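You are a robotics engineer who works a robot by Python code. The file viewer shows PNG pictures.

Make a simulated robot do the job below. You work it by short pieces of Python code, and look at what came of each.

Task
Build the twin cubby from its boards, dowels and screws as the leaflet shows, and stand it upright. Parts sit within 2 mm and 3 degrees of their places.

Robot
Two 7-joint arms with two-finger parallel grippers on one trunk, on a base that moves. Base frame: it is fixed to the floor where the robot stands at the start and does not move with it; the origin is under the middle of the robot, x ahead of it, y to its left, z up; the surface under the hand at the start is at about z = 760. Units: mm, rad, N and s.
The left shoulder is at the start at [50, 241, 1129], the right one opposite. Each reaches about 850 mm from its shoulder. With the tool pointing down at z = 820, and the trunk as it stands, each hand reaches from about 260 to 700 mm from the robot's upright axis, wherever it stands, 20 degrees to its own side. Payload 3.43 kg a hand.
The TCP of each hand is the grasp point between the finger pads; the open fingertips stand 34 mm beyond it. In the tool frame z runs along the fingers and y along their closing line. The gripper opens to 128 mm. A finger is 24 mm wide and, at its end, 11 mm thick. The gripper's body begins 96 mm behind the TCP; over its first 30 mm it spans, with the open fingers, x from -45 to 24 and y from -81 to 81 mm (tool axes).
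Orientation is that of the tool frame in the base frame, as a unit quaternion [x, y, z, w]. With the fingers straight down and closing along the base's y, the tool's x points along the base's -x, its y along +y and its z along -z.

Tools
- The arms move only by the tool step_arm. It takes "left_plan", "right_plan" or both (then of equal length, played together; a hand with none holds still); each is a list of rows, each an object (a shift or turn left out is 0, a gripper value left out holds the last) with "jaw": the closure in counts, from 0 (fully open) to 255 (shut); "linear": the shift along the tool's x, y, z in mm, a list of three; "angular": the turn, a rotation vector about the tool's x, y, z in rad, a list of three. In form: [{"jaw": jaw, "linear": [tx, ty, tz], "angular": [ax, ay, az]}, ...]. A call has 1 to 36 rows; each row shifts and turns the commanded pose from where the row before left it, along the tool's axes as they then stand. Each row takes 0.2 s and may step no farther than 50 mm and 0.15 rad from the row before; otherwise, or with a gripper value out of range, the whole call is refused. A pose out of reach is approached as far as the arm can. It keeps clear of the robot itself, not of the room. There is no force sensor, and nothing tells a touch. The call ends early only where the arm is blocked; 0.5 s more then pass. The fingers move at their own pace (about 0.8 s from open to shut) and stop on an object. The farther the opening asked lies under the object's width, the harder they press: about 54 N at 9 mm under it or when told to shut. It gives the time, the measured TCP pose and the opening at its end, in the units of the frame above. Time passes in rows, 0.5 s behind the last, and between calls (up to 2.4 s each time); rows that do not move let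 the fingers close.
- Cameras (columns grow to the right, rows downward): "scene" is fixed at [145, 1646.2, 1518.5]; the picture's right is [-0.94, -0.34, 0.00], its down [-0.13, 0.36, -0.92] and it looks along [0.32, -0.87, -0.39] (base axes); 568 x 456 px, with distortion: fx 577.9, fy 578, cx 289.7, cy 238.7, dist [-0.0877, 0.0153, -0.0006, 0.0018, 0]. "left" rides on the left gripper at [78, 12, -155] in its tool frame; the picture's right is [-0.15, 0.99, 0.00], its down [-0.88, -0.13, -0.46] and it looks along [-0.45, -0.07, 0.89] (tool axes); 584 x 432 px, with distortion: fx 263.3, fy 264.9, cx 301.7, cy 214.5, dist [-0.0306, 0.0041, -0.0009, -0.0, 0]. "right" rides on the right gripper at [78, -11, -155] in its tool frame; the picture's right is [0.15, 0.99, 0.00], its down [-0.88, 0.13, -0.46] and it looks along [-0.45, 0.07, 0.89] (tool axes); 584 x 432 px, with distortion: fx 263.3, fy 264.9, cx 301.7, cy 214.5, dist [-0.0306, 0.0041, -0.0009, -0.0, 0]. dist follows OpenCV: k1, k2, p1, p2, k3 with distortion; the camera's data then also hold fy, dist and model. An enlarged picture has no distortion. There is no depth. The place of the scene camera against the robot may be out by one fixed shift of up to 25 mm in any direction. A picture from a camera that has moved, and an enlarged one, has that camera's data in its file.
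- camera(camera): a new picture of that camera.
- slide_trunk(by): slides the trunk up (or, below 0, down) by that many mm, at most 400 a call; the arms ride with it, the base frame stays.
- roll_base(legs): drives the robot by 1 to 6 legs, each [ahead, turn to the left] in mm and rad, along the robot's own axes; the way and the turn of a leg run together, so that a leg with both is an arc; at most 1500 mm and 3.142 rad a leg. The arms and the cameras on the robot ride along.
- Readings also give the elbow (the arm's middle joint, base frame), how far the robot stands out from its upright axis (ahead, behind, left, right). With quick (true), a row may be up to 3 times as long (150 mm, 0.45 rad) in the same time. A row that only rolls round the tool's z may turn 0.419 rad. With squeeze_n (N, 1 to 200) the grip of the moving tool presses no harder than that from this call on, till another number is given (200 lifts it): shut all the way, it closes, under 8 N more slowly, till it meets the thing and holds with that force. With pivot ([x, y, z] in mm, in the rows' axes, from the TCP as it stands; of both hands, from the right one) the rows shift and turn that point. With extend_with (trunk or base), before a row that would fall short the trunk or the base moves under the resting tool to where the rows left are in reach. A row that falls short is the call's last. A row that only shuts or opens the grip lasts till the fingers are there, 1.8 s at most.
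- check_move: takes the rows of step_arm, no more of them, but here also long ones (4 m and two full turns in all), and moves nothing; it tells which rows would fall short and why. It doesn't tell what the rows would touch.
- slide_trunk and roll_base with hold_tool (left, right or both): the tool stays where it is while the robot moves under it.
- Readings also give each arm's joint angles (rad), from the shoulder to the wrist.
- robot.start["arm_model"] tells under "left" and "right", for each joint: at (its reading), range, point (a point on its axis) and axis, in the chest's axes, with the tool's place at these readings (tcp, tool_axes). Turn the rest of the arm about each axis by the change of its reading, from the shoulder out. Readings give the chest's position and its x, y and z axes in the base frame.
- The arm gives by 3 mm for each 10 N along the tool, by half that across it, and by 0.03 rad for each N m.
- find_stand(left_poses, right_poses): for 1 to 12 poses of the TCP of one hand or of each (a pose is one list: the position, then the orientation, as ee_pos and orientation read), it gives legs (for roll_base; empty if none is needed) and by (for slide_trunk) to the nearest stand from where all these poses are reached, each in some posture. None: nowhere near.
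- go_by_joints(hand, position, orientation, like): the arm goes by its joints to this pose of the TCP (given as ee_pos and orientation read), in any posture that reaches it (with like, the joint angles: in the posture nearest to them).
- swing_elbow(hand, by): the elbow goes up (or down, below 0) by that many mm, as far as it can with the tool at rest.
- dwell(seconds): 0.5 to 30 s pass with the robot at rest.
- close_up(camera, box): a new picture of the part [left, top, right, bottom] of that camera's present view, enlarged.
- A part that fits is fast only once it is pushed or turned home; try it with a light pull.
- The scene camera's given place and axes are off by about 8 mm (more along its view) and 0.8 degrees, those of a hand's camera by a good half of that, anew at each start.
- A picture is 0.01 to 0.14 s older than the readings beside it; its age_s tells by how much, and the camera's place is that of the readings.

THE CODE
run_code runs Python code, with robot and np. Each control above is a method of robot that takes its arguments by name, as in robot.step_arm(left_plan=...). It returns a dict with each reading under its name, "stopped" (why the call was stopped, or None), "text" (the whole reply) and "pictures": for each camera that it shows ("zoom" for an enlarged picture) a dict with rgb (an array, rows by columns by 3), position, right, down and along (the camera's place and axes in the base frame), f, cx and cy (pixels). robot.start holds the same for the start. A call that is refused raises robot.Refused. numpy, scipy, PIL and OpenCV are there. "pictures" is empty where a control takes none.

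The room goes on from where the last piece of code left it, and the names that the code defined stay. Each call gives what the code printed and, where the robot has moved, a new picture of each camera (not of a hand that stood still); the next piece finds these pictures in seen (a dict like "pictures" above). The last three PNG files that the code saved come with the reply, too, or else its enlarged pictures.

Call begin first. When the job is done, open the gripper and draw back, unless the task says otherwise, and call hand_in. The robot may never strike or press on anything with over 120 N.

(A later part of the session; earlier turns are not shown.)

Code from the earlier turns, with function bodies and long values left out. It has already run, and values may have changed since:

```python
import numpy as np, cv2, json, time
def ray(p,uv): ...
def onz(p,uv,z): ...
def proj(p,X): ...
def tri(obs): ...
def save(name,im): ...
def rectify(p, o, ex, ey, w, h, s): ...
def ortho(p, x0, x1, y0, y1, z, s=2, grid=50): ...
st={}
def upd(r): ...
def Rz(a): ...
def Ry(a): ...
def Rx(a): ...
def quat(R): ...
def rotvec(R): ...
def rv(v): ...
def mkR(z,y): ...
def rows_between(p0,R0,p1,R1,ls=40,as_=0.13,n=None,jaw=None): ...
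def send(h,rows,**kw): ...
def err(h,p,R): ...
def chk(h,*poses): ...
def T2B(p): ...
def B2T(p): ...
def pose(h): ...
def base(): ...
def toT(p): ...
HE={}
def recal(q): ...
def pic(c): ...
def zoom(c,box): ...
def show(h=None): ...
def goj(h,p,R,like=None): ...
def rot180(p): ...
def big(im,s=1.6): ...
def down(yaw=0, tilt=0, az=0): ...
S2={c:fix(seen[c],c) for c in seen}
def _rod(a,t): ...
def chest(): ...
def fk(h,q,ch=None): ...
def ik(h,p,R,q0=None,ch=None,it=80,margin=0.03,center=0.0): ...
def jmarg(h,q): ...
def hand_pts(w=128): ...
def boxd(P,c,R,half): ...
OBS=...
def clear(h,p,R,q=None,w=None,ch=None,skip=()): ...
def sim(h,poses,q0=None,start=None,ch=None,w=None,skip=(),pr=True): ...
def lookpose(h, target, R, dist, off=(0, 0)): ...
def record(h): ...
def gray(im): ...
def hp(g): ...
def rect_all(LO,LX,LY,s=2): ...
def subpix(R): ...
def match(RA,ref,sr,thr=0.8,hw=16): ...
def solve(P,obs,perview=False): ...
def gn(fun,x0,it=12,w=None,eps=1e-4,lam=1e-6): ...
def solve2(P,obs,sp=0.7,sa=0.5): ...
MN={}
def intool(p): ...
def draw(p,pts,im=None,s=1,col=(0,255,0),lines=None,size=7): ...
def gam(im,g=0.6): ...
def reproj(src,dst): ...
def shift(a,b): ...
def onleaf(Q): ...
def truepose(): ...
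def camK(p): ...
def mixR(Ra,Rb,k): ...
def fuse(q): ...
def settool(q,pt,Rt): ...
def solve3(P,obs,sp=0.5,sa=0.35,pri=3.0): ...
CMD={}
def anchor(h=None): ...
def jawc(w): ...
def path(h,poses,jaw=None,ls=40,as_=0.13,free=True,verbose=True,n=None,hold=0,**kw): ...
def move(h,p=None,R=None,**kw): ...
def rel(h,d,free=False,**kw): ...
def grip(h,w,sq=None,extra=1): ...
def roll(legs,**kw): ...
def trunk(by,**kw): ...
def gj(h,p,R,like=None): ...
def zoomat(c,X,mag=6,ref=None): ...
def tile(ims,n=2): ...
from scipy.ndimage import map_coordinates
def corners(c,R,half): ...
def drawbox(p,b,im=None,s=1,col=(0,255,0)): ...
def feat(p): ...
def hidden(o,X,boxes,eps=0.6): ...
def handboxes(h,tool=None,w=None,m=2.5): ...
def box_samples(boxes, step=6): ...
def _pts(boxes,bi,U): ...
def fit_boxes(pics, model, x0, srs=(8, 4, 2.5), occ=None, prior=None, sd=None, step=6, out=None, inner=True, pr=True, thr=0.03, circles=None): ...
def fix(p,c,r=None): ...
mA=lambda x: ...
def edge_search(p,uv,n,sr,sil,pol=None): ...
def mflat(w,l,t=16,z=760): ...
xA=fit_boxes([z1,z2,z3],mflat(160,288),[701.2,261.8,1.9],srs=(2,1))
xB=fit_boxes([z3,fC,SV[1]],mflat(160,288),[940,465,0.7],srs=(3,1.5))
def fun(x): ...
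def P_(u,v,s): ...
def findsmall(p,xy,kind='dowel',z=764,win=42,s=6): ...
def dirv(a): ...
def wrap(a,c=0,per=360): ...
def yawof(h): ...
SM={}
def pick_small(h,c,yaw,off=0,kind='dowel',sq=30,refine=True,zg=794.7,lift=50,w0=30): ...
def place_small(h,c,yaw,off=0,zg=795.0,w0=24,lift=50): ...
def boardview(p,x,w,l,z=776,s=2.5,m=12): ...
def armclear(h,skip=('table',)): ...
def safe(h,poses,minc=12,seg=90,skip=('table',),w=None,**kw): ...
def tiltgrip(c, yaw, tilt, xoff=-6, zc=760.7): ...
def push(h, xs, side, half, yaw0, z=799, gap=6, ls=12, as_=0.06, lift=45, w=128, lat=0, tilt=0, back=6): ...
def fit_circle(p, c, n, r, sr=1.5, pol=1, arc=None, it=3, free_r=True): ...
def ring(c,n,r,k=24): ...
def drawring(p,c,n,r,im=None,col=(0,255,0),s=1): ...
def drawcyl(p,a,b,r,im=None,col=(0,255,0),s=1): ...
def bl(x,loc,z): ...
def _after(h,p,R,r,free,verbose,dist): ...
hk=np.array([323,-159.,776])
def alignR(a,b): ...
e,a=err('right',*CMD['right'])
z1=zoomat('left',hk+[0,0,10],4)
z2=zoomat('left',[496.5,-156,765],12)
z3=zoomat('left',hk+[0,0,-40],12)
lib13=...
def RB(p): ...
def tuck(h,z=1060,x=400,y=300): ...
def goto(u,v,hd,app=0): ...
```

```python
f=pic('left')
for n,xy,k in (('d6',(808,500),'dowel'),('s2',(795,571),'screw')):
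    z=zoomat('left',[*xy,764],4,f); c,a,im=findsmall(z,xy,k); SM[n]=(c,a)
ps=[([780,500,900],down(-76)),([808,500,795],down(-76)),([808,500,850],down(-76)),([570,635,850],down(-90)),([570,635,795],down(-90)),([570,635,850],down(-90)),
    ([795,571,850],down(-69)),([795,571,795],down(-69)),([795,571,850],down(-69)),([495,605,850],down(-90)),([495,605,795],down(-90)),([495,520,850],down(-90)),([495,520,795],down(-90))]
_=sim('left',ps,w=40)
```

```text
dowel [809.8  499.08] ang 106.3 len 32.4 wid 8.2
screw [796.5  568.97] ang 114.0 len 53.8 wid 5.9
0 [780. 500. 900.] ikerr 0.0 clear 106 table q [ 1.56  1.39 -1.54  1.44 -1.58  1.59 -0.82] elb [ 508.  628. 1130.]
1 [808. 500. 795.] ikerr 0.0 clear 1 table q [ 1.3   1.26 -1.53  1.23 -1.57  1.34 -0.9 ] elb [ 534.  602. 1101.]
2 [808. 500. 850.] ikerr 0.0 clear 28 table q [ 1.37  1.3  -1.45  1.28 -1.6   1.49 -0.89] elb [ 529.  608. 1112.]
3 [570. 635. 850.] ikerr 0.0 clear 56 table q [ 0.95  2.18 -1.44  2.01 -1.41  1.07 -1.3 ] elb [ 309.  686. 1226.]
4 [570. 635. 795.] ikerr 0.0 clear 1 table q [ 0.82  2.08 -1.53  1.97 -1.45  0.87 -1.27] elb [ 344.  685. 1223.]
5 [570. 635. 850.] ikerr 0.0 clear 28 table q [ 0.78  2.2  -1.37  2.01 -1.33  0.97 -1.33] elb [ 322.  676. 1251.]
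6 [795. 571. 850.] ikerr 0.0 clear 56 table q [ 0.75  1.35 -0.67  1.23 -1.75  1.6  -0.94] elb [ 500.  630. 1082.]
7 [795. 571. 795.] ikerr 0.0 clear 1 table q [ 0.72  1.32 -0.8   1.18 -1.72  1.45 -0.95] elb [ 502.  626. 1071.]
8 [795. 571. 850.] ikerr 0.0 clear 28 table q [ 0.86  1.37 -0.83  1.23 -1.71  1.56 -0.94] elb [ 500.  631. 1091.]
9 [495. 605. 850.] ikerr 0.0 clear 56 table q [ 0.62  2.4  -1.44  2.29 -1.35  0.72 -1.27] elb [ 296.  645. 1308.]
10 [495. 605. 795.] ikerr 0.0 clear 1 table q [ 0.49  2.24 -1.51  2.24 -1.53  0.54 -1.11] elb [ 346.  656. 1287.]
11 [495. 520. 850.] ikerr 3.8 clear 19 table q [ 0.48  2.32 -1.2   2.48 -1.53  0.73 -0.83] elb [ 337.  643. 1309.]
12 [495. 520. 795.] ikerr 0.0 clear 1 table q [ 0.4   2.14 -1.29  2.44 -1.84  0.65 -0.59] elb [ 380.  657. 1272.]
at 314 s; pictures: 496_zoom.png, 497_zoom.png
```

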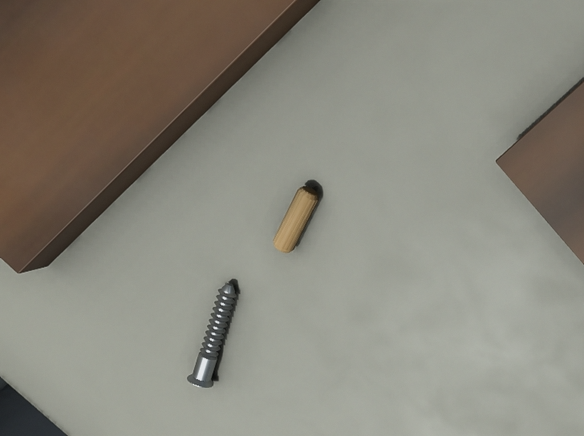

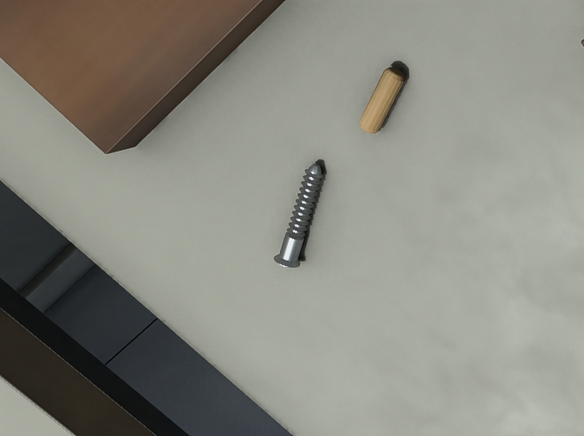

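```python
move('left',[760,480,930],down(-70),jaw=jawc(50),verbose=False)
c,a=SM['d6']; pick_small('left',c,wrap(a,-90,180))
place_small('left',[510,622],-90)
z=zoomat('left',[510,622,764],3); c,a,im=findsmall(z,[510,622]); SM['d6']=(c,a); show('left')
c,a=SM['s2']; pick_small('left',c,wrap(a,-90,180),off=3,kind='screw')
z1=zoomat('left',pose('left')[0]+pose('left')[1]@[0,0,31],4)
place_small('left',[622,570],-90,3)
z=zoomat('left',[622,570,764],3); c,a,im=findsmall(z,[622,570],'screw'); SM['s2']=(c,a); show('left')
save('a.png',tile([z1['rgb'],z['rgb']]))
```

```text
dowel [809.11 499.27] ang 107.2 len 31.9 wid 7.7
left at [807.37 498.98 795.3 ] err [ 1.75  0.29 -0.6 ] [-0.41 -0.03 -0.3 ] w 29.8 t 319.7
left grip 6.3
width after lift 6.3
left grip 24.4
dowel [508.93 622.  ] ang 89.9 len 31.7 wid 7.7
left p [508.6 622.1 844.8] z [-0.002, 0.001, -1.0] y [-1.0, -0.001, 0.002] w 24.4 q [1.663, 2.382, -1.778, 2.21, -1.712, 1.496, -1.276] elb [ 215.  689. 1107.]
screw [794.58 568.35] ang 115.6 len 51.9 wid 2.9
left at [793.17 570.08 795.4 ] err [ 0.12  0.98 -0.7 ] [-0.1  -0.21 -0.17] w 29.9 t 333.1
left grip 5.8
width after lift 5.8
left grip 23.7
screw [620.44 569.66] ang 90.7 len 51.7 wid 2.4
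left p [621.9  571.93 845.2 ] z [-0.001, -0.002, -1.0] y [-1.0, 0.001, 0.001] w 23.7 q [1.709, 1.95, -1.812, 1.988, -1.662, 1.489, -1.07] elb [ 351.  699. 1108.]
at 341 s; pictures: scene, left, find.png, a.png
```

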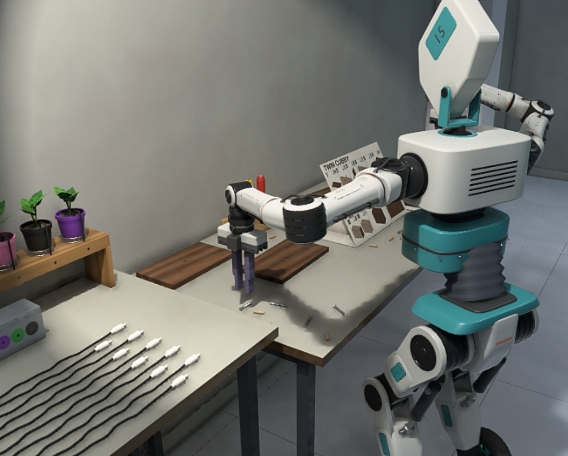

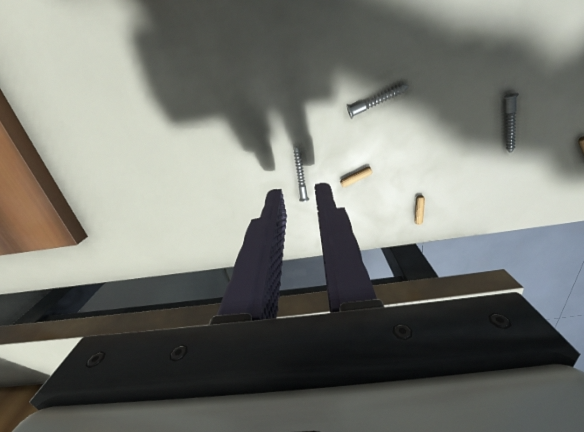

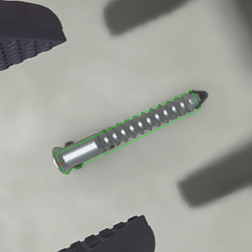

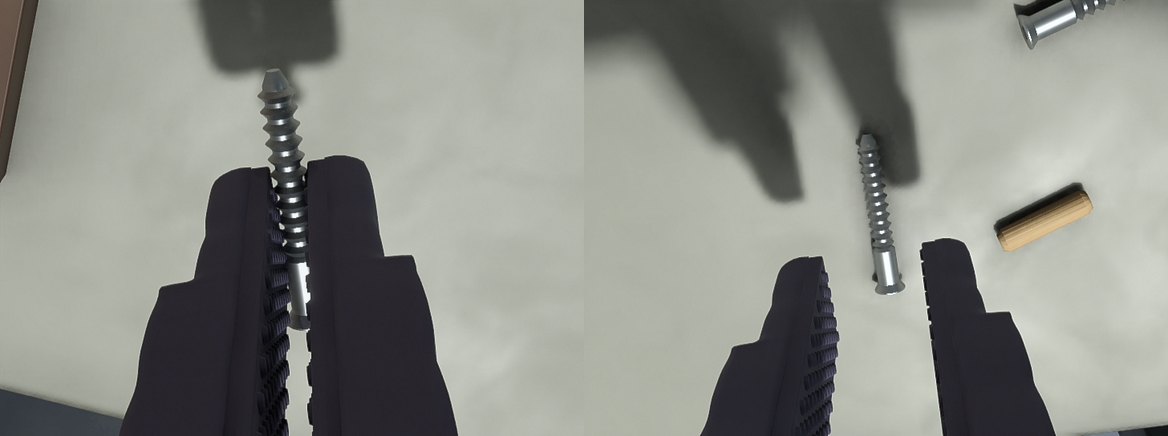

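```python
c,a=SM['d5']; yw=wrap(a+90,0,180); p,R=tiltgrip(c,yw,24,xoff=-7)
ps=[([680,450,900],down(-40,10,-20)),([760,220,900],R),(p+[-15,0,80],R),(p+[0,0,40],R),(p,R)]
res=sim('left',ps,skip=('table',),w=50)
if max(r[0] for r in res)<3 and min(r[1][0] for r in res)>5:
    grip('left',52); safe('left',ps[:4],minc=5)
    z=zoomat('left',[*c,764],3); c,a,im=findsmall(z,c); SM['d5']=(c,a)
    yw=wrap(a+90,0,180); p,R=tiltgrip(c,yw,24,xoff=-7)
    move('left',p+[0,0,12],R,verbose=False); move('left',p,R,ls=6,free=False); grip('left',0,20,3); move('left',p+[-15,0,50],R,ls=20)
    z=zoomat('left',pose('left')[0]+pose('left')[1]@[0,0,31],4); save('a.png',z['rgb'])
```

```text
0 [680. 450. 900.] ikerr 0.0 clear 144 table2 q [ 1.3   1.69 -1.3   2.08 -1.63  1.4   0.16] elb [ 429.  677. 1137.]
1 [760. 220. 900.] ikerr 0.0 clear 106 leaflet q [ 1.36  0.95 -1.34  1.88 -2.07  1.53  1.24] elb [ 587.  521. 1090.]
2 [828. 124. 877.] ikerr 0.0 clear 20 leaflet q [ 1.47  0.59 -1.52  1.37 -2.04  1.37  1.15] elb [ 616.  413. 1100.]
3 [843. 124. 837.] ikerr 0.0 clear 28 leaflet q [ 1.43  0.56 -1.58  1.27 -2.04  1.26  1.13] elb [ 615.  403. 1088.]
4 [843. 124. 797.] ikerr 0.0 clear 47 arm-leaflet q [ 1.38  0.54 -1.62  1.22 -2.07  1.18  1.15] elb [ 613.  398. 1072.]
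left grip 52.6
left [841.66 124.76 835.3 ] clear (np.float64(41.85682714889213), 'leaflet') elbow [ 615.  400. 1110.] q [1.503, 0.546, -1.716, 1.267, -1.967, 1.194, 1.161]
dowel [849.58 122.83] ang 83.4 len 30.4 wid 8.3
left at [843.2  124.01 795.8 ] err [-1.   -0.33  0.84] [ 0.06 -0.27 -0.06] w 52.6 t 352.6
left grip 29.3
left at [827.36 122.56 845.6 ] err [-0.16  1.13  1.04] [-0.1   0.16  0.01] w 29.3 t 356.8
at 357 s; pictures: scene, left, a.png
```

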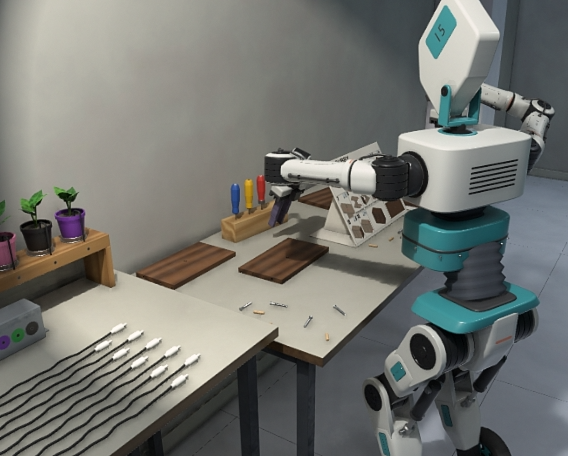

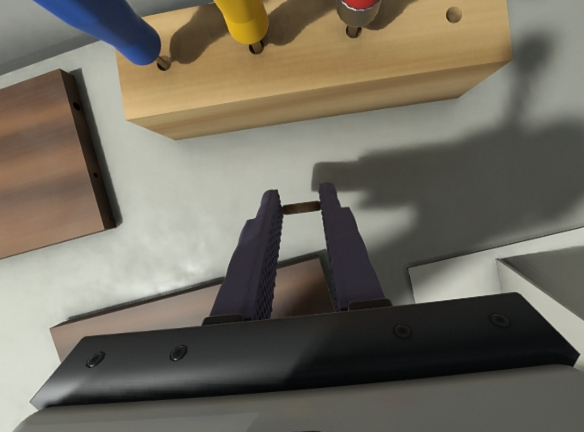

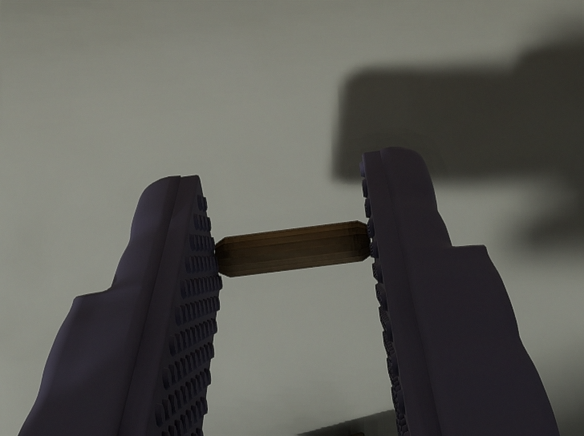

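```python
print('wall foot',onz(S2['right'],[[110,167],[200,158]],0))
p2,R2=tiltgrip([632,495],0,24,xoff=-7,zc=761.0)
safe('left',[([790,230,880],R),([680,470,880],R2),(p2+[0,0,12],R2)],minc=5)
move('left',p2,R2,ls=5,free=False); grip('left',46,extra=3); move('left',p2+[0,0,60],R2,ls=20,verbose=False)
z=zoomat('left',[632,495,764],3); c,a,im=findsmall(z,[632,495]); SM['d5']=(c,a)
move('left',[780,270,900],down(2),jaw=0,verbose=False)
f=pic('left'); xA=fit_boxes([f],mflat(160,288),xA,srs=(3,1.5))
push('left',[xA,[600,268,0],[480,272,0]],0,80,xA[2],ls=15,lift=100)
f=pic('left'); xA=fit_boxes([f],mflat(160,288),[480,272,0],srs=(6,3,1.5))
```

```text
wall foot [[ 1143.39 -1803.17     0.  ]
 [ 1130.17 -1228.52     0.  ]]
left [622.89 494.78 808.8 ] clear (np.float64(155.23260704521897), 'table2') elbow [ 336.  702. 1137.] q [1.405, 1.979, -1.888, 2.379, -2.274, 0.97, 1.089]
left at [623.59 495.68 796.9 ] err [ 0.98 -0.68  0.04] [ 0.01  0.21 -0.08] w 29.3 t 365.0
left grip 46.1
dowel [632.13 495.75] ang 90.1 len 30.2 wid 7.9
fit [700.88 261.44   1.8 ] n 166 inl 0.86 sd [0.15 0.43 0.1 ]
left at [571.94 271.58 798.9 ] err [0.06 0.42 0.1 ] [ 0.09  0.24 -0.05] w 127.9 t 375.8
fit [477.76 269.69   0.06] n 103 inl 0.93 sd [0.16 0.54 0.12]
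at 377 s; pictures: scene, left, 559_zoom.png
```

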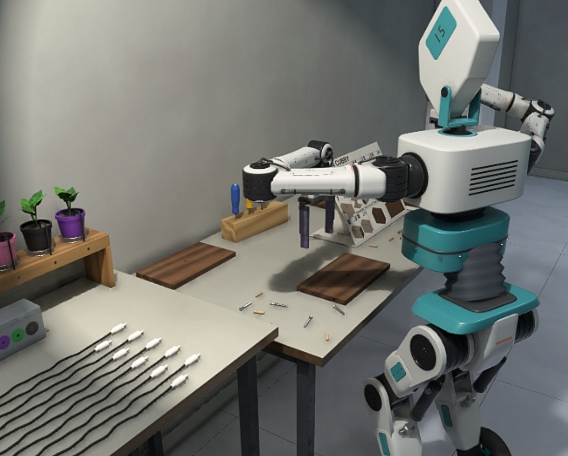

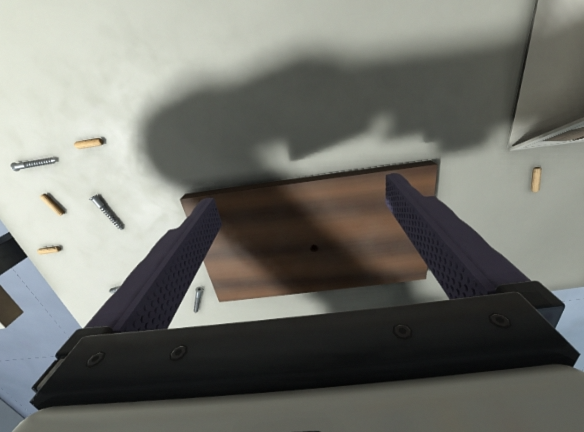

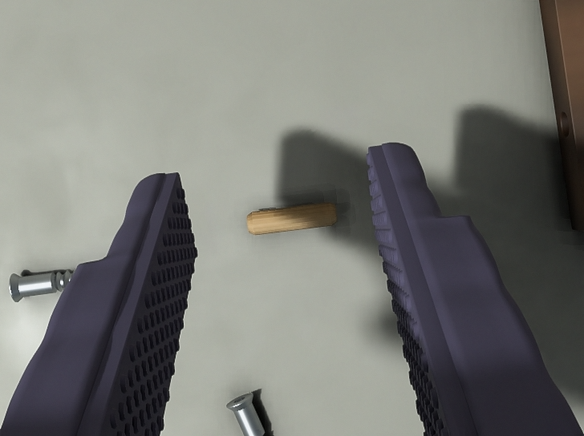

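```python
OBS['wall']=([1220,0,1200],np.eye(3),[100,2000,1200])
move('left',[680,380,930],down(0,15,0),verbose=False); move('left',[850,455,930],down(0,30,0),verbose=False)
f=pic('left'); xB=fit_boxes([f],mflat(160,288),xB,srs=(3,1.5))
def hook(x,half,tilt,g=0,dz=0,side=0,zc=764):
    yw=x[2]+side; R=down(yw,tilt,yw); n=dirv(yw)
    cor=np.array([x[0],x[1],zc+dz])+n*(half+(776-zc)*np.tan(np.radians(tilt))+g)
    return cor-R@[-12,0,34],R
ps=[hook(xB,80,34,7,30),hook(xB,80,34,7),hook([860,455,0],80,34)]
res=sim('left',ps,skip=('table',))
print(chk('left',*ps))
```

```text
fit [936.57 464.08   0.81] n 157 inl 0.69 sd [0.16 0.33 0.13]
0 [1023.  465.  829.] ikerr 0.0 clear 67 wall q [ 1.29  0.84 -1.37  0.56 -1.8   0.83  0.24] elb [ 595.  492. 1074.]
1 [1023.  465.  799.] ikerr 0.0 clear 67 wall q [ 1.25  0.78 -1.36  0.45 -1.75  0.77  0.18] elb [ 597.  476. 1060.]
2 [939. 455. 799.] ikerr 0.0 clear 96 wall q [ 1.17  1.16 -1.44  1.23 -2.04  0.81  0.73] elb [ 547.  582. 1078.]
every row is in reach
at 380 s; pictures: scene, left
```

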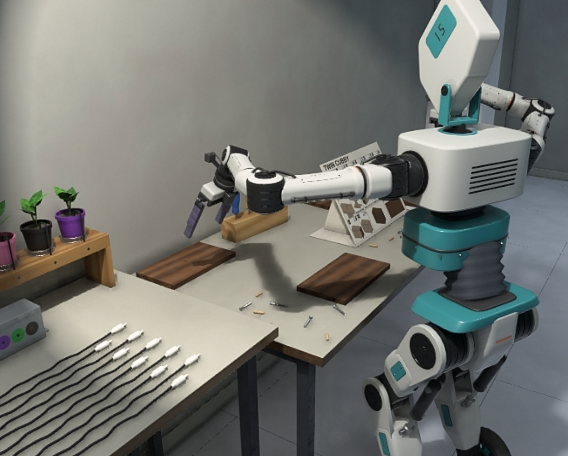

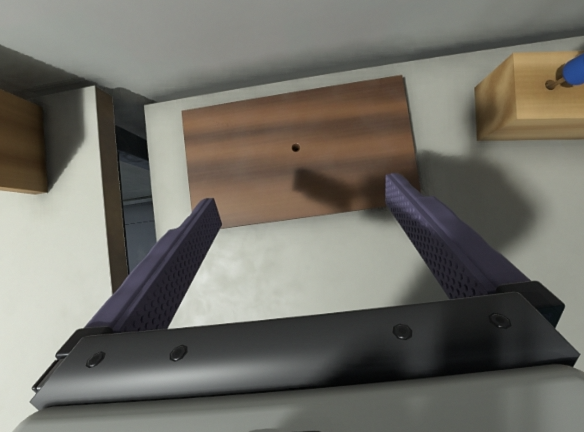

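```python
move('left',*hook(xB,80,34,7,35),verbose=False); move('left',*hook(xB,80,34,7),ls=12)
move('left',*hook([905,462,0.5],80,34),ls=8,free=False)
f=pic('left'); x2=fit_boxes([f],mflat(160,288),[905,462,0.5],srs=(8,4,2))
if abs(x2[0]-905)<6:
    path('left',[hook([850,450,0],80,28),hook([800,432,0],80,15)],ls=12,as_=0.04,free=False)
    path('left',[hook([800,432,0],80,15,8),hook([800,432,0],80,15,8,50)],verbose=False)
    move('left',[790,440,930],down(0,5,0),verbose=False)
    f=pic('left'); xB=fit_boxes([f],mflat(160,288),[800,434,0],srs=(10,5,2.5))
```

```text
left at [1022.44  464.53  799.6 ] err [ 0.16  0.75 -0.7 ] [-0.21  0.07  0.14] w 127.9 t 382.6
left at [984.13 461.79 802.  ] err [-0.1  0.9 -3.1] [ 0.01  0.57 -0.32] w 127.9 t 384.0
fit [906.86 461.84   0.75] n 33 inl 0.73 sd [0.23 0.82 0.16]
left at [886.91 431.85 801.3 ] err [-0.91  0.15 -1.35] [-0.09  0.4   0.07] w 127.9 t 386.7
fit [803.53 439.77  -0.41] n 122 inl 0.37 sd [0.17 0.25 0.12]
at 389 s; pictures: scene, left
```

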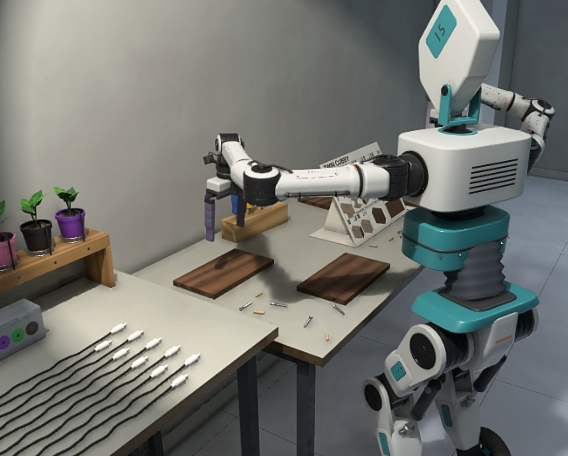

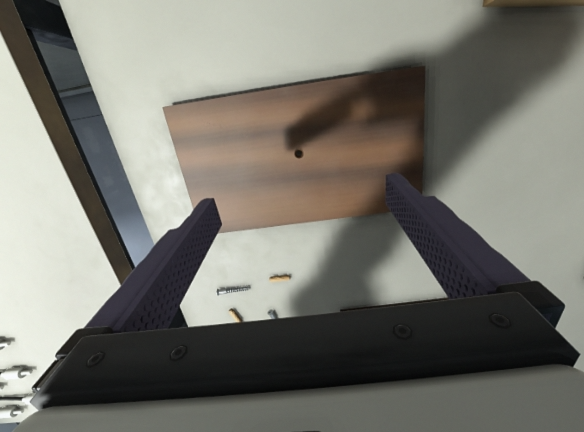

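```python
lib14 = r'''
from scipy.ndimage import gaussian_filter1d
def edge_search(p,uv,n,sr,sil,pol=None):
    F=feat(p); t=np.arange(-sr-6,sr+6.01,0.5); tang=np.c_[-n[:,1],n[:,0]]
    def prof(img):
        acc=0
        for k in(-3,-1.5,0,1.5,3) if pol is None else (-1,-0.5,0,0.5,1):
            Q=uv[:,None,:]+t[None,:,None]*n[:,None,:]+k*tang[:,None,:]
            acc=acc+map_coordinates(img,[Q[...,1],Q[...,0]],order=1,mode='nearest')
        return acc/5
    L=prof(F['lin']); gl=(L[:,2:]-L[:,:-2]); gl=gl/(L.mean(1,keepdims=True)+8); C=prof(F['red']); gr=C[:,2:]-C[:,:-2]
    tt=t[1:-1]; win=np.exp(-0.5*(tt/(1.5*sr))**2)*(abs(tt)<=sr+1)
    if pol is None:
        Cc=np.clip(C,0.12,0.36); gs=-gaussian_filter1d(Cc,4,axis=1,order=1,mode='nearest')[:,1:-1]*10
        s0=np.maximum(gs,0)*win; k0=s0.argmax(1); near=abs(tt[None]-tt[k0][:,None])<=2.1
        good=(s0.max(1)>0.03)[:,None]
        sc=np.where(sil[:,None],(abs(gl)+0.5*np.maximum(-gr,0))*good,abs(gl)+0.5*abs(gr))
        sc2=np.where(sil[:,None],sc*near,sc*win)
    else: sc=np.maximum(pol*gl,0); sc2=sc*win
    k=np.clip(sc2.argmax(1),1,len(tt)-2); i=np.arange(len(k))
    a,b,c=sc[i,k-1],sc[i,k],sc[i,k+1]; den=a-2*b+c; d=np.clip(np.where(abs(den)>1e-9,(a-c)/(2*np.where(abs(den)>1e-9,den,1)),0),-1,1)
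    return tt[k]+0.5*d,b
'''
open('/workdir/lib14.py','w').write(lib14)
exec(lib14)
print('hole',onz(f,[298,154],776))
x2=fit_boxes([f],mflat(160,288),[800,434,0],srs=(10,5,2.5))
z=zoomat('left',[800,436,776],1.8,f); xB=fit_boxes([z],mflat(160,288),[800,434,0],srs=(10,5,2.5),out='a.png')
print(feat(z)['red'][200,[20,300]])
```

```text
hole [807.73 440.89 776.  ]
fit [802.66 439.22   0.46] n 120 inl 0.24 sd [0.17 0.24 0.12]
fit [800.97 438.96  -0.17] n 122 inl 0.61 sd [0.1  0.17 0.08]
[0.05 0.39]
at 389 s; pictures: a.png
```

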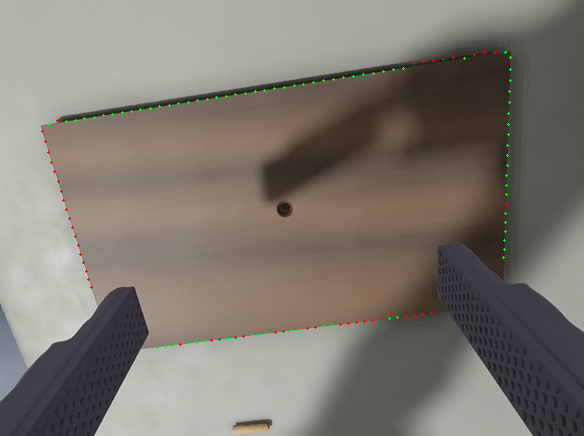

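```python
m4=lambda x:[([x[0],x[1],768+x[3]],Rz(x[2]),[80,x[4]/2,8])]
x=fit_boxes([z],m4,[*xB,0,288],srs=(3,1.5,1))
def fitflat(pics,x0,w,l,t=16,z=760,srs=(8,4,2,1),**kw):
    x=fit_boxes(pics,lambda x:[([x[0],x[1],z+t/2+x[3]],Rz(x[2]),[w/2,l/2,t/2])],[*x0[:3],0],srs=srs,sd=[30,30,30,1.0],**kw); return x[:3]
xB=fitflat([z],xB,160,288,srs=(2,1))
move('left',[790,590,900],down(-90),jaw=jawc(112),verbose=False)
push('left',[xB,[790,285,0]],90,144,-90,w=112,ls=15,lift=70)
move('left',[860,290,900],down(0,10,0),jaw=0,verbose=False)
f=pic('left'); xB=fitflat([f],[792,285,0],160,288)
move('left',*hook(xB,80,15,7,35),verbose=False); move('left',*hook(xB,80,15,7),ls=12,verbose=False)
path('left',[hook(xB,80,15),hook([680,278,0],80,10)],ls=12,free=False)
path('left',[hook([680,278,0],80,10,8),hook([680,278,0],80,10,8,50)],verbose=False)
move('left',[640,290,950],down(0),verbose=False)
f=pic('left'); xB=fitflat([f],[681,280,0],160,288)
```

```text
fit [801.   439.99  -0.18   1.61 288.76] n 121 inl 0.93 sd [0.1  0.15 0.08 0.4  0.47]
fit [801.   439.63  -0.18   1.63] n 122 inl 0.78 sd [0.1  0.25 0.08 0.39]
left at [790.32 440.35 797.8 ] err [-0.32  0.65  1.2 ] [-0.02  0.16  0.1 ] w 111.8 t 397.4
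fit [793.7  283.64   1.87   2.92] n 113 inl 0.35 sd [0.19 0.41 0.11 0.79]
left at [768.05 277.51 799.2 ] err [-0.02  0.49  0.37] [-0.19  0.73 -0.01] w 128.1 t 406.5
fit [681.41 277.13  -0.01   4.86] n 136 inl 0.80 sd [0.13 0.39 0.1  0.58]
at 409 s; pictures: scene, left
```

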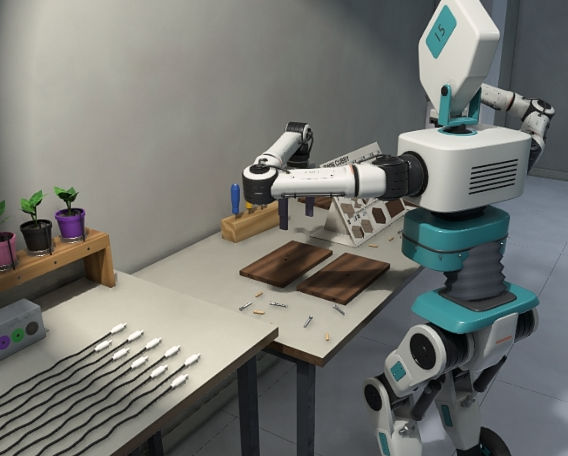

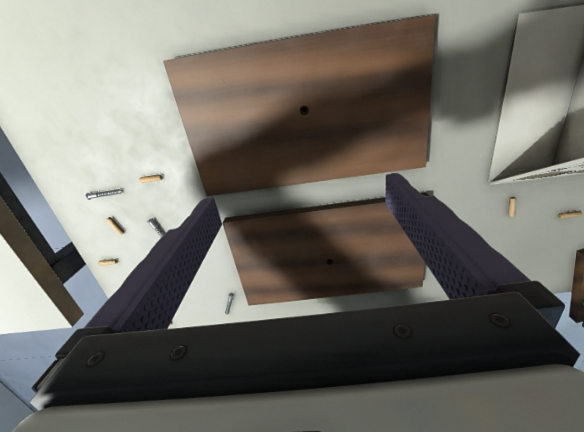

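```python
for h in ('left','right'): HE[h][:3]+=MN[h][1].T@np.array([0,0,1.6])
tuck('left',1000,430,300)
roll([[-125,0]]); roll([[0,-base()[2]]])
move('left',[420,470,900],down(0),jaw=jawc(50),verbose=False)
f=pic('left'); ims=[]
for n,xy,k in (('s4',(400,447),'screw'),('s5',(438,541),'screw'),('d8',(356,578),'dowel')):
    z=zoomat('left',[*xy,764],4,f); c,a,im=findsmall(z,xy,k); SM[n]=(c,a); ims.append(im)
save('a.png',cv2.resize(tile(ims,3),None,fx=.5,fy=.5)); show()
```

```text
base [ 44.21 253.68 -25.98] None
base [ 42.22 254.62   0.21] None
screw [394.22 450.35] ang -25.6 len 51.3 wid 5.6
screw [434.41 547.79] ang -77.8 len 53.6 wid 5.2
dowel [370.48 574.52] ang 67.2 len 100.2 wid 31.9
left p [418.37 470.83 901.5 ] z [0.004, 0.001, -1.0] y [0.005, -1.0, -0.0] w 112.9 q [1.417, 0.955, -1.377, 2.142, -1.611, 1.674, 1.176] elb [ 284.  736. 1106.]
right p [ 443.91  -45.57 1059.8 ] z [0.002, 0.0, -1.0] y [0.005, -1.0, -0.0] w 59.9 q [1.955, 1.065, -1.504, 1.878, -1.26, 1.89, 0.867] elb [ 247. -248. 1197.]
base [ 42.22 254.62   0.21] chest z 1132.4 out [502.0, 280.0, 546.0, 566.0]
at 419 s; pictures: scene, right, left, a.png
```

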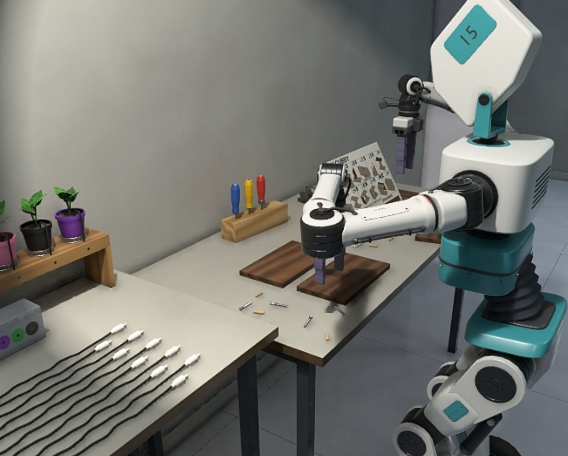

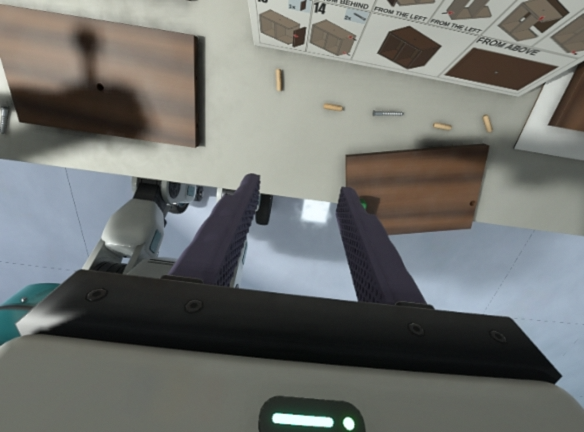

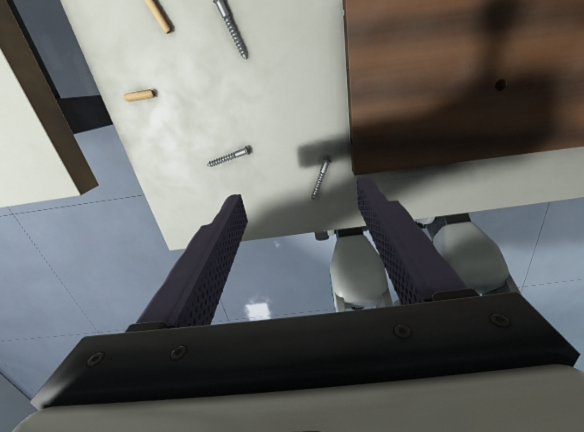

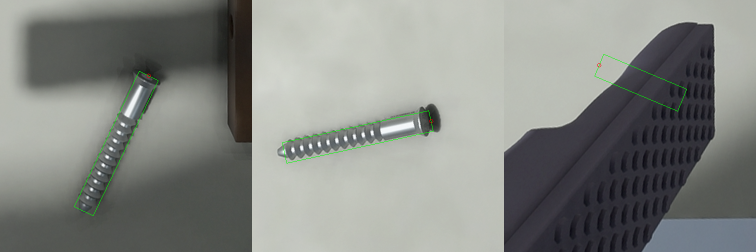

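```python
SM['d8']=(np.array([356,580.]),115)
move('right',[400,-120,1060],down(0),verbose=False)
move('left',[520,280,900],down(0),jaw=0,verbose=False); grip('left',128,200,2)
f=pic('left'); xA=fitflat([f],xA,160,288,srs=(3,1.5))
push('left',[xA,[370,266,0]],0,80,0,ls=15,lift=70)
move('left',[372,420,880],down(-90),jaw=jawc(112),verbose=False)
f=pic('left'); xA=fitflat([f],[371,266,0],160,288,srs=(4,2))
c,a=SM['s4']; move('left',[390,450,860],down(-26),jaw=jawc(50),verbose=False,hold=3)
z=zoomat('left',[*c,764],3); save('a.png',z['rgb'])
```

```text
left grip 128.2
fit [479.66 267.76   0.04   1.36] n 165 inl 0.76 sd [0.19 0.33 0.09 0.42]
left at [460.3  266.66 798.4 ] err [ 1.7  -0.66  0.6 ] [0.18 0.37 0.37] w 128.2 t 429.2
fit [369.48 268.13  -0.41  -0.82] n 67 inl 1.00 sd [0.32 0.28 0.2  0.53]
at 436 s; pictures: scene, right, left, a.png
```

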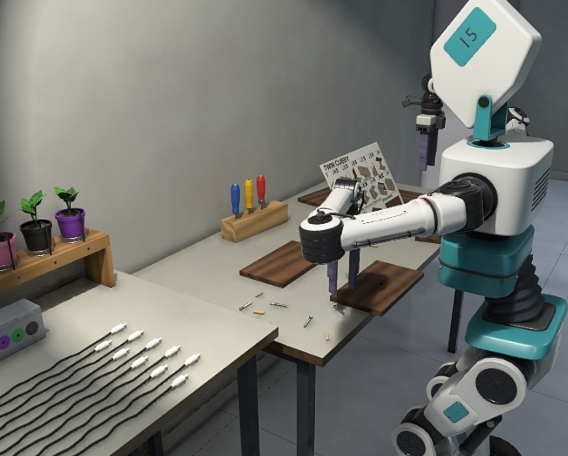

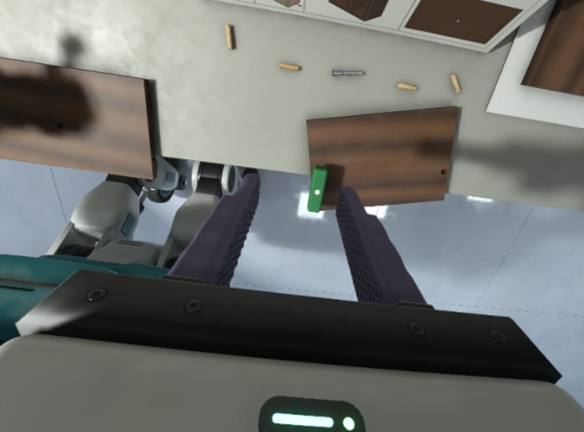

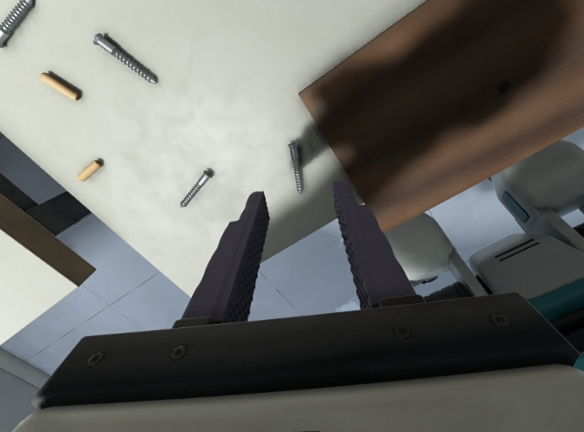

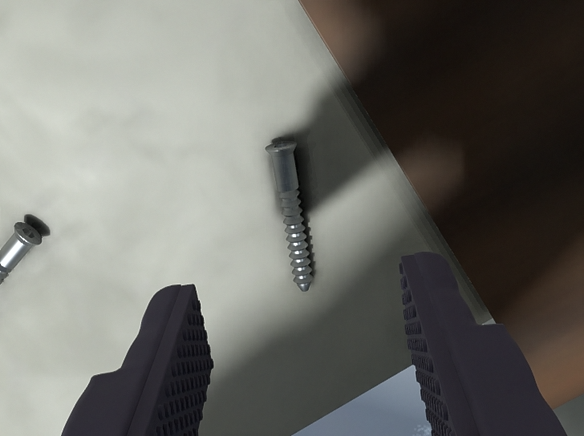

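```python
print(st['left_gripper_width']); upd(robot.dwell(seconds=1)); print(st['left_gripper_width'])
grip('left',44,extra=2)
c,a=SM['s4']; pick_small('left',c,wrap(a,0,180),off=0,kind='screw',w0=24)
place_small('left',[482,540],-90,0)
z=zoomat('left',[482,540,764],3); c,a,im=findsmall(z,[482,540],'screw'); SM['s4']=(c,a)
move('left',[372,440,860],down(-90),verbose=False); grip('left',112,200,2)
push('left',[xA,[369,35,0]],90,144,-90,w=112,ls=18,lift=110)
f=pic('left'); xA=fitflat([f],[369,35,0],160,288,srs=(6,3,1.5))
```

```text
50.5
50.5
left grip 44.7
screw [395.15 450.51] ang -25.2 len 49.8 wid 3.6
left at [396.23 449.6  796.4 ] err [-1.08  0.91 -1.7 ] [-0.11  0.01  0.23] w 23.6 t 441.4
left grip 5.9
width after lift 5.9
left grip 23.7
screw [481.6  541.54] ang 88.3 len 45.1 wid 2.6
left grip 111.4
left at [369.12 189.96 799.6 ] err [-0.12  1.04 -0.6 ] [-0.09  0.07 -0.08] w 111.4 t 460.5
fit [368.97  34.19   0.43   0.56] n 66 inl 0.86 sd [0.4  0.36 0.26 0.69]
at 462 s; pictures: scene, left, find.png
```

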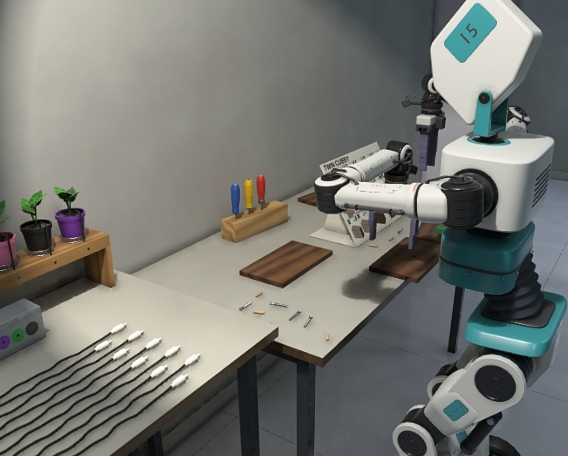

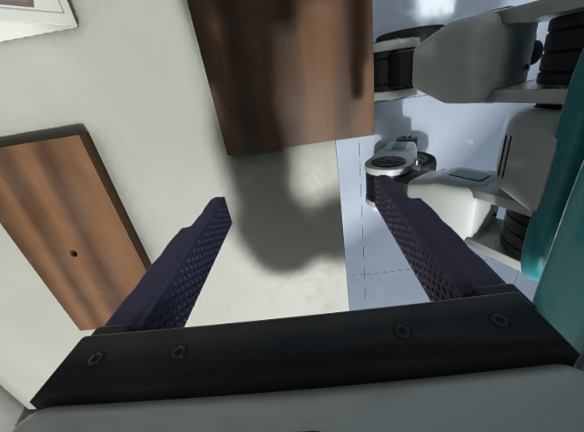

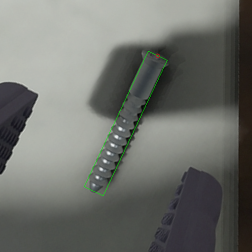

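```python
move('left',[560,280,900],down(-20,20,0),jaw=0,verbose=False)
ps=[hook(xB,80,36,7,35),hook(xB,80,36,7),hook([600,282,0],80,22)]
_=sim('left',ps,skip=('table',))
move('left',*ps[0],verbose=False); move('left',*ps[1],ls=12,verbose=False)
path('left',[hook(xB,80,36),hook([600,282,0],80,22),hook([540,292,0],80,8)],ls=12,as_=0.04,free=False)
path('left',[hook([540,292,0],80,8,8),hook([540,292,0],80,8,8,50),([560,295,920],down(0))],verbose=False)
f=pic('left'); xB=fitflat([f],[542,288,0],160,288)
push('left',[xB,[400,325,0],[349,333,0]],0,80,0,ls=12,lift=120)
f=pic('left'); xB=fitflat([f],[349,332,0],160,288)
```

```text
0 [767. 277. 834.] ikerr 0.0 clear 128 rack q [ 1.42 -0.05 -1.66  0.68 -2.1   0.97  0.93] elb [ 395.  460. 1076.]
1 [767. 277. 799.] ikerr 0.0 clear 128 rack q [ 1.36 -0.09 -1.69  0.59 -2.1   0.89  0.92] elb [ 390.  447. 1059.]
2 [683. 282. 800.] ikerr 0.0 clear 158 rack q [ 1.42  0.08 -1.69  0.98 -1.95  1.16  1.  ] elb [ 397.  501. 1077.]
left at [630.4  291.64 800.4 ] err [-1.56  0.36 -1.06] [ 0.02 -0.02  0.21] w 127.3 t 471.0
fit [543.5  289.93  -0.35   3.48] n 166 inl 0.55 sd [0.21 0.43 0.13 0.62]
left at [440.01 332.9  798.8 ] err [0.99 0.1  0.2 ] [0.17 0.48 0.06] w 127.3 t 481.2
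fit [349.01 322.34   0.15  -0.15] n 163 inl 0.70 sd [0.35 0.45 0.13 0.56]
at 483 s; pictures: scene, left
```

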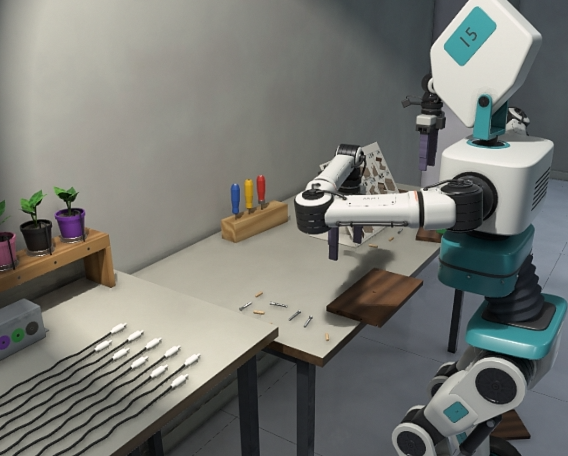

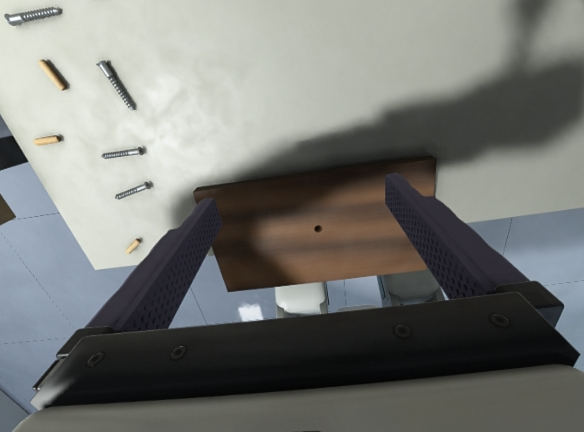

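```python
move('right',[330,-40,1000],down(0),verbose=False)
f=pic('right'); zs_=zoom('scene',[430,340,568,456])
z=zoom('right',[60,100,400,330])
save('a.png',tile([gam(z['rgb'],0.8),gam(zs_['rgb'],0.8)[:436]])); show()
```

```text
left p [447.04 334.07 918.2 ] z [0.006, -0.001, -1.0] y [0.003, -1.0, 0.001] w 127.3 q [1.456, 0.482, -1.358, 1.89, -1.623, 1.751, 1.395] elb [ 373.  623. 1099.]
right p [ 329.4   -39.25 1000.6 ] z [-0.004, -0.0, -1.0] y [-0.003, -1.0, 0.001] w 59.9 q [1.902, 1.349, -1.47, 2.372, -1.204, 1.81, 1.079] elb [ 177. -283. 1159.]
base [ 42.22 254.62   0.21] chest z 1127.6 out [505.0, 280.0, 428.0, 601.0]
at 485 s; pictures: scene, right, a.png
```

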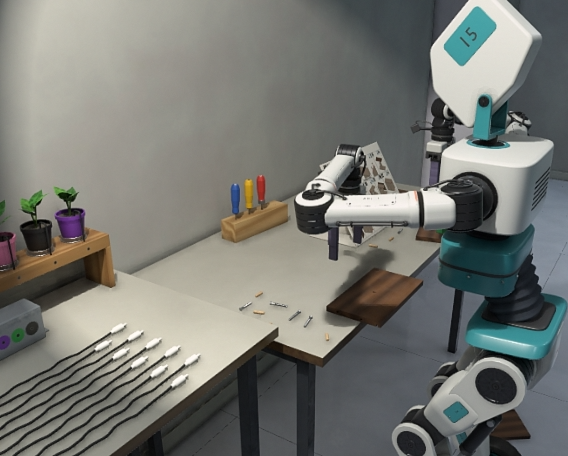

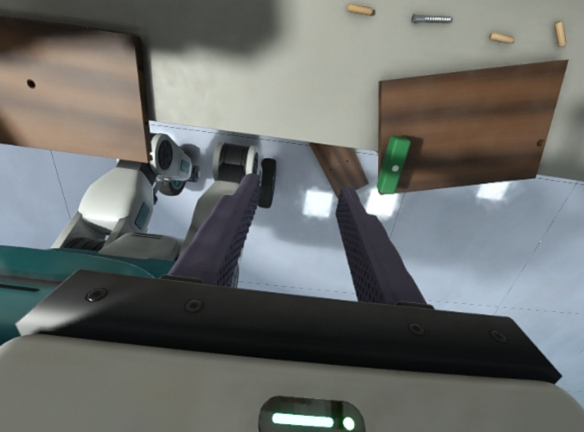

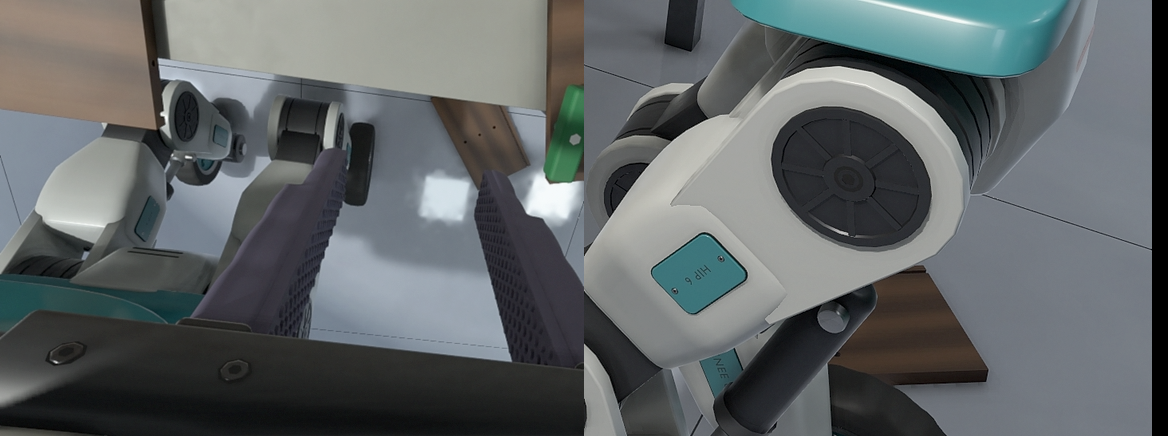

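```python
print(onz(f,[346,161],16))
ps=[([260,-200,960],down(-30,0,0)),([170,-300,900],down(-60,10,-90))]
_=sim('right',ps); path('right',ps)
f=pic('right'); c=onz(f,[300,100],16); z=zoomat('right',[130,-350,16],2.5,f)
save('a.png',tile([gam(z['rgb'],0.8),gam(ortho(z,-90,350,-600,-100,16,1.0),0.8)[:436]]))
```

```text
[ 124.18 -274.78   16.  ]
0 [ 260. -200.  960.] ikerr 0.0 clear 170 table q [ 1.45  2.04 -1.21  2.33 -1.36  1.71  0.85] elb [ -27. -275. 1149.]
1 [ 170. -300.  900.] ikerr 0.0 clear 153 table q [ 1.15  2.45 -1.43  2.32 -1.61  1.24  0.98] elb [-112. -204. 1222.]
right at [ 169.83 -301.91  900.8 ] err [ 0.17  1.91 -0.8 ] [ 0.07  0.2  -0.49] w 59.9 t 487.6
at 488 s; pictures: scene, right, a.png
```

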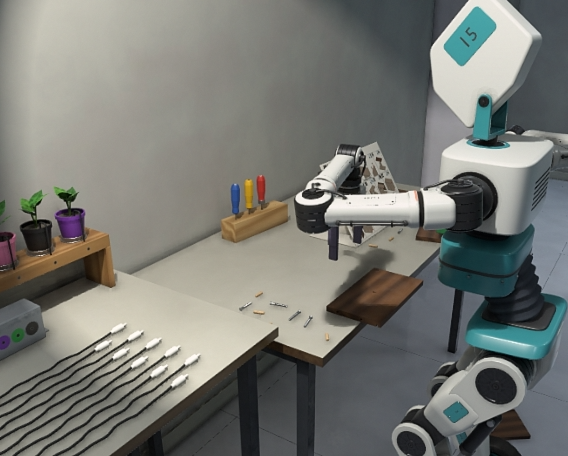

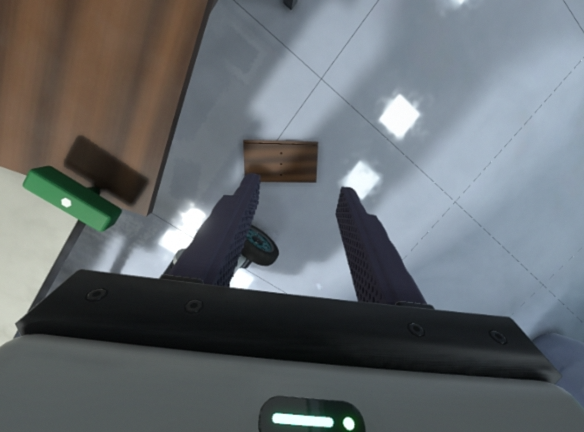

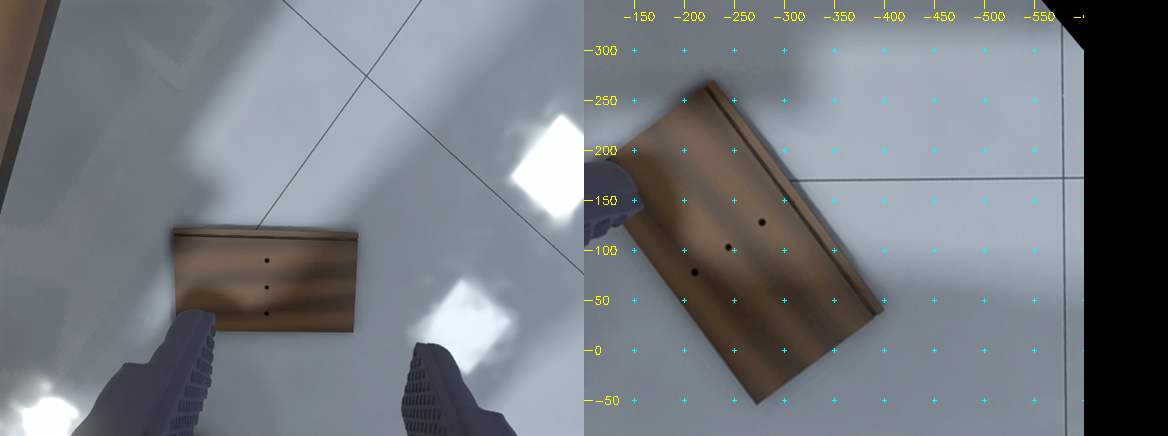

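```python
xF=fitflat([z],[107,-248,-53],160,288,z=0,srs=(10,5,3))
path('right',[([260,-200,980],down(-30)),([420,-60,1000],down(0))],verbose=False)
print(st['right_joint angles'])
if st['right_joint angles'][1]>1.6: gj('right',[420,-60,1000],down(0),like=[1.7,1.1,-1.5,2.0,-1.4,1.7,0.9])
def hoposes(P,M,stick,grab,zp=30.7):
    # P: picker; M: meeting point (robot frame) = free end of the part; stick: tool x of that end
    s=1 if P=='left' else -1; hd=base()[2]
    RP=down(hd-s*90,45,hd-s*90); RI=down(hd,45,hd+s*90); M=RB(M)
    return (M-RP@[stick,0,zp],RP),(M-RI@[0,0,34-grab],RI)
HP,HI=hoposes('left',[450,0,860],29,11)
_=sim('left',[([520,480,900],down(-60)),(HP[0]+[0,60,40],HP[1]),HP]); _=sim('right',[(HI[0]-HI[1][:,2]*60,HI[1]),HI])
c,a=SM['d7']; move('left',[540,540,880],down(10),jaw=jawc(50),verbose=False)
pick_small('left',c,wrap(a,0,180),off=14)
```

```text
fit [ 107.94 -250.22  -53.27   -1.24] n 177 inl 0.87 sd [0.32 0.25 0.14 1.51]
[1.461, 1.175, -1.094, 2.046, -1.424, 1.925, 0.895]
0 [520. 480. 900.] ikerr 0.0 clear 106 table q [ 1.62  0.81 -1.63  1.72 -1.54  1.54 -0.14] elb [ 319.  704. 1144.]
1 [492. 358. 901.] ikerr 0.0 clear 101 table q [ 1.22  0.95 -1.33  1.82 -1.19  1.02 -0.9 ] elb [ 277.  734. 1072.]
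2 [492. 298. 861.] ikerr 0.0 clear 69 table q [ 1.16  0.79 -1.38  1.78 -1.34  0.91 -0.8 ] elb [ 306.  700. 1046.]
0 [492. 197. 919.] ikerr 0.0 clear 97 leaflet q [ 1.21  0.82 -1.26  1.83 -1.3   1.04  0.84] elb [ 305. -204. 1061.]
1 [492. 239. 876.] ikerr 0.0 clear 63 table q [ 1.16  0.71 -1.33  1.78 -1.41  0.95  0.88] elb [ 322. -175. 1040.]
dowel [569.5  576.96] ang -160.0 len 31.2 wid 8.6
left at [555.67 570.22 794.6 ] err [0.67 1.95 0.1 ] [-0.33 -0.1  -0.01] w 30.5 t 494.4
left grip 6.2
width after lift 6.2
at 498 s; pictures: scene, right, left, find.png
```

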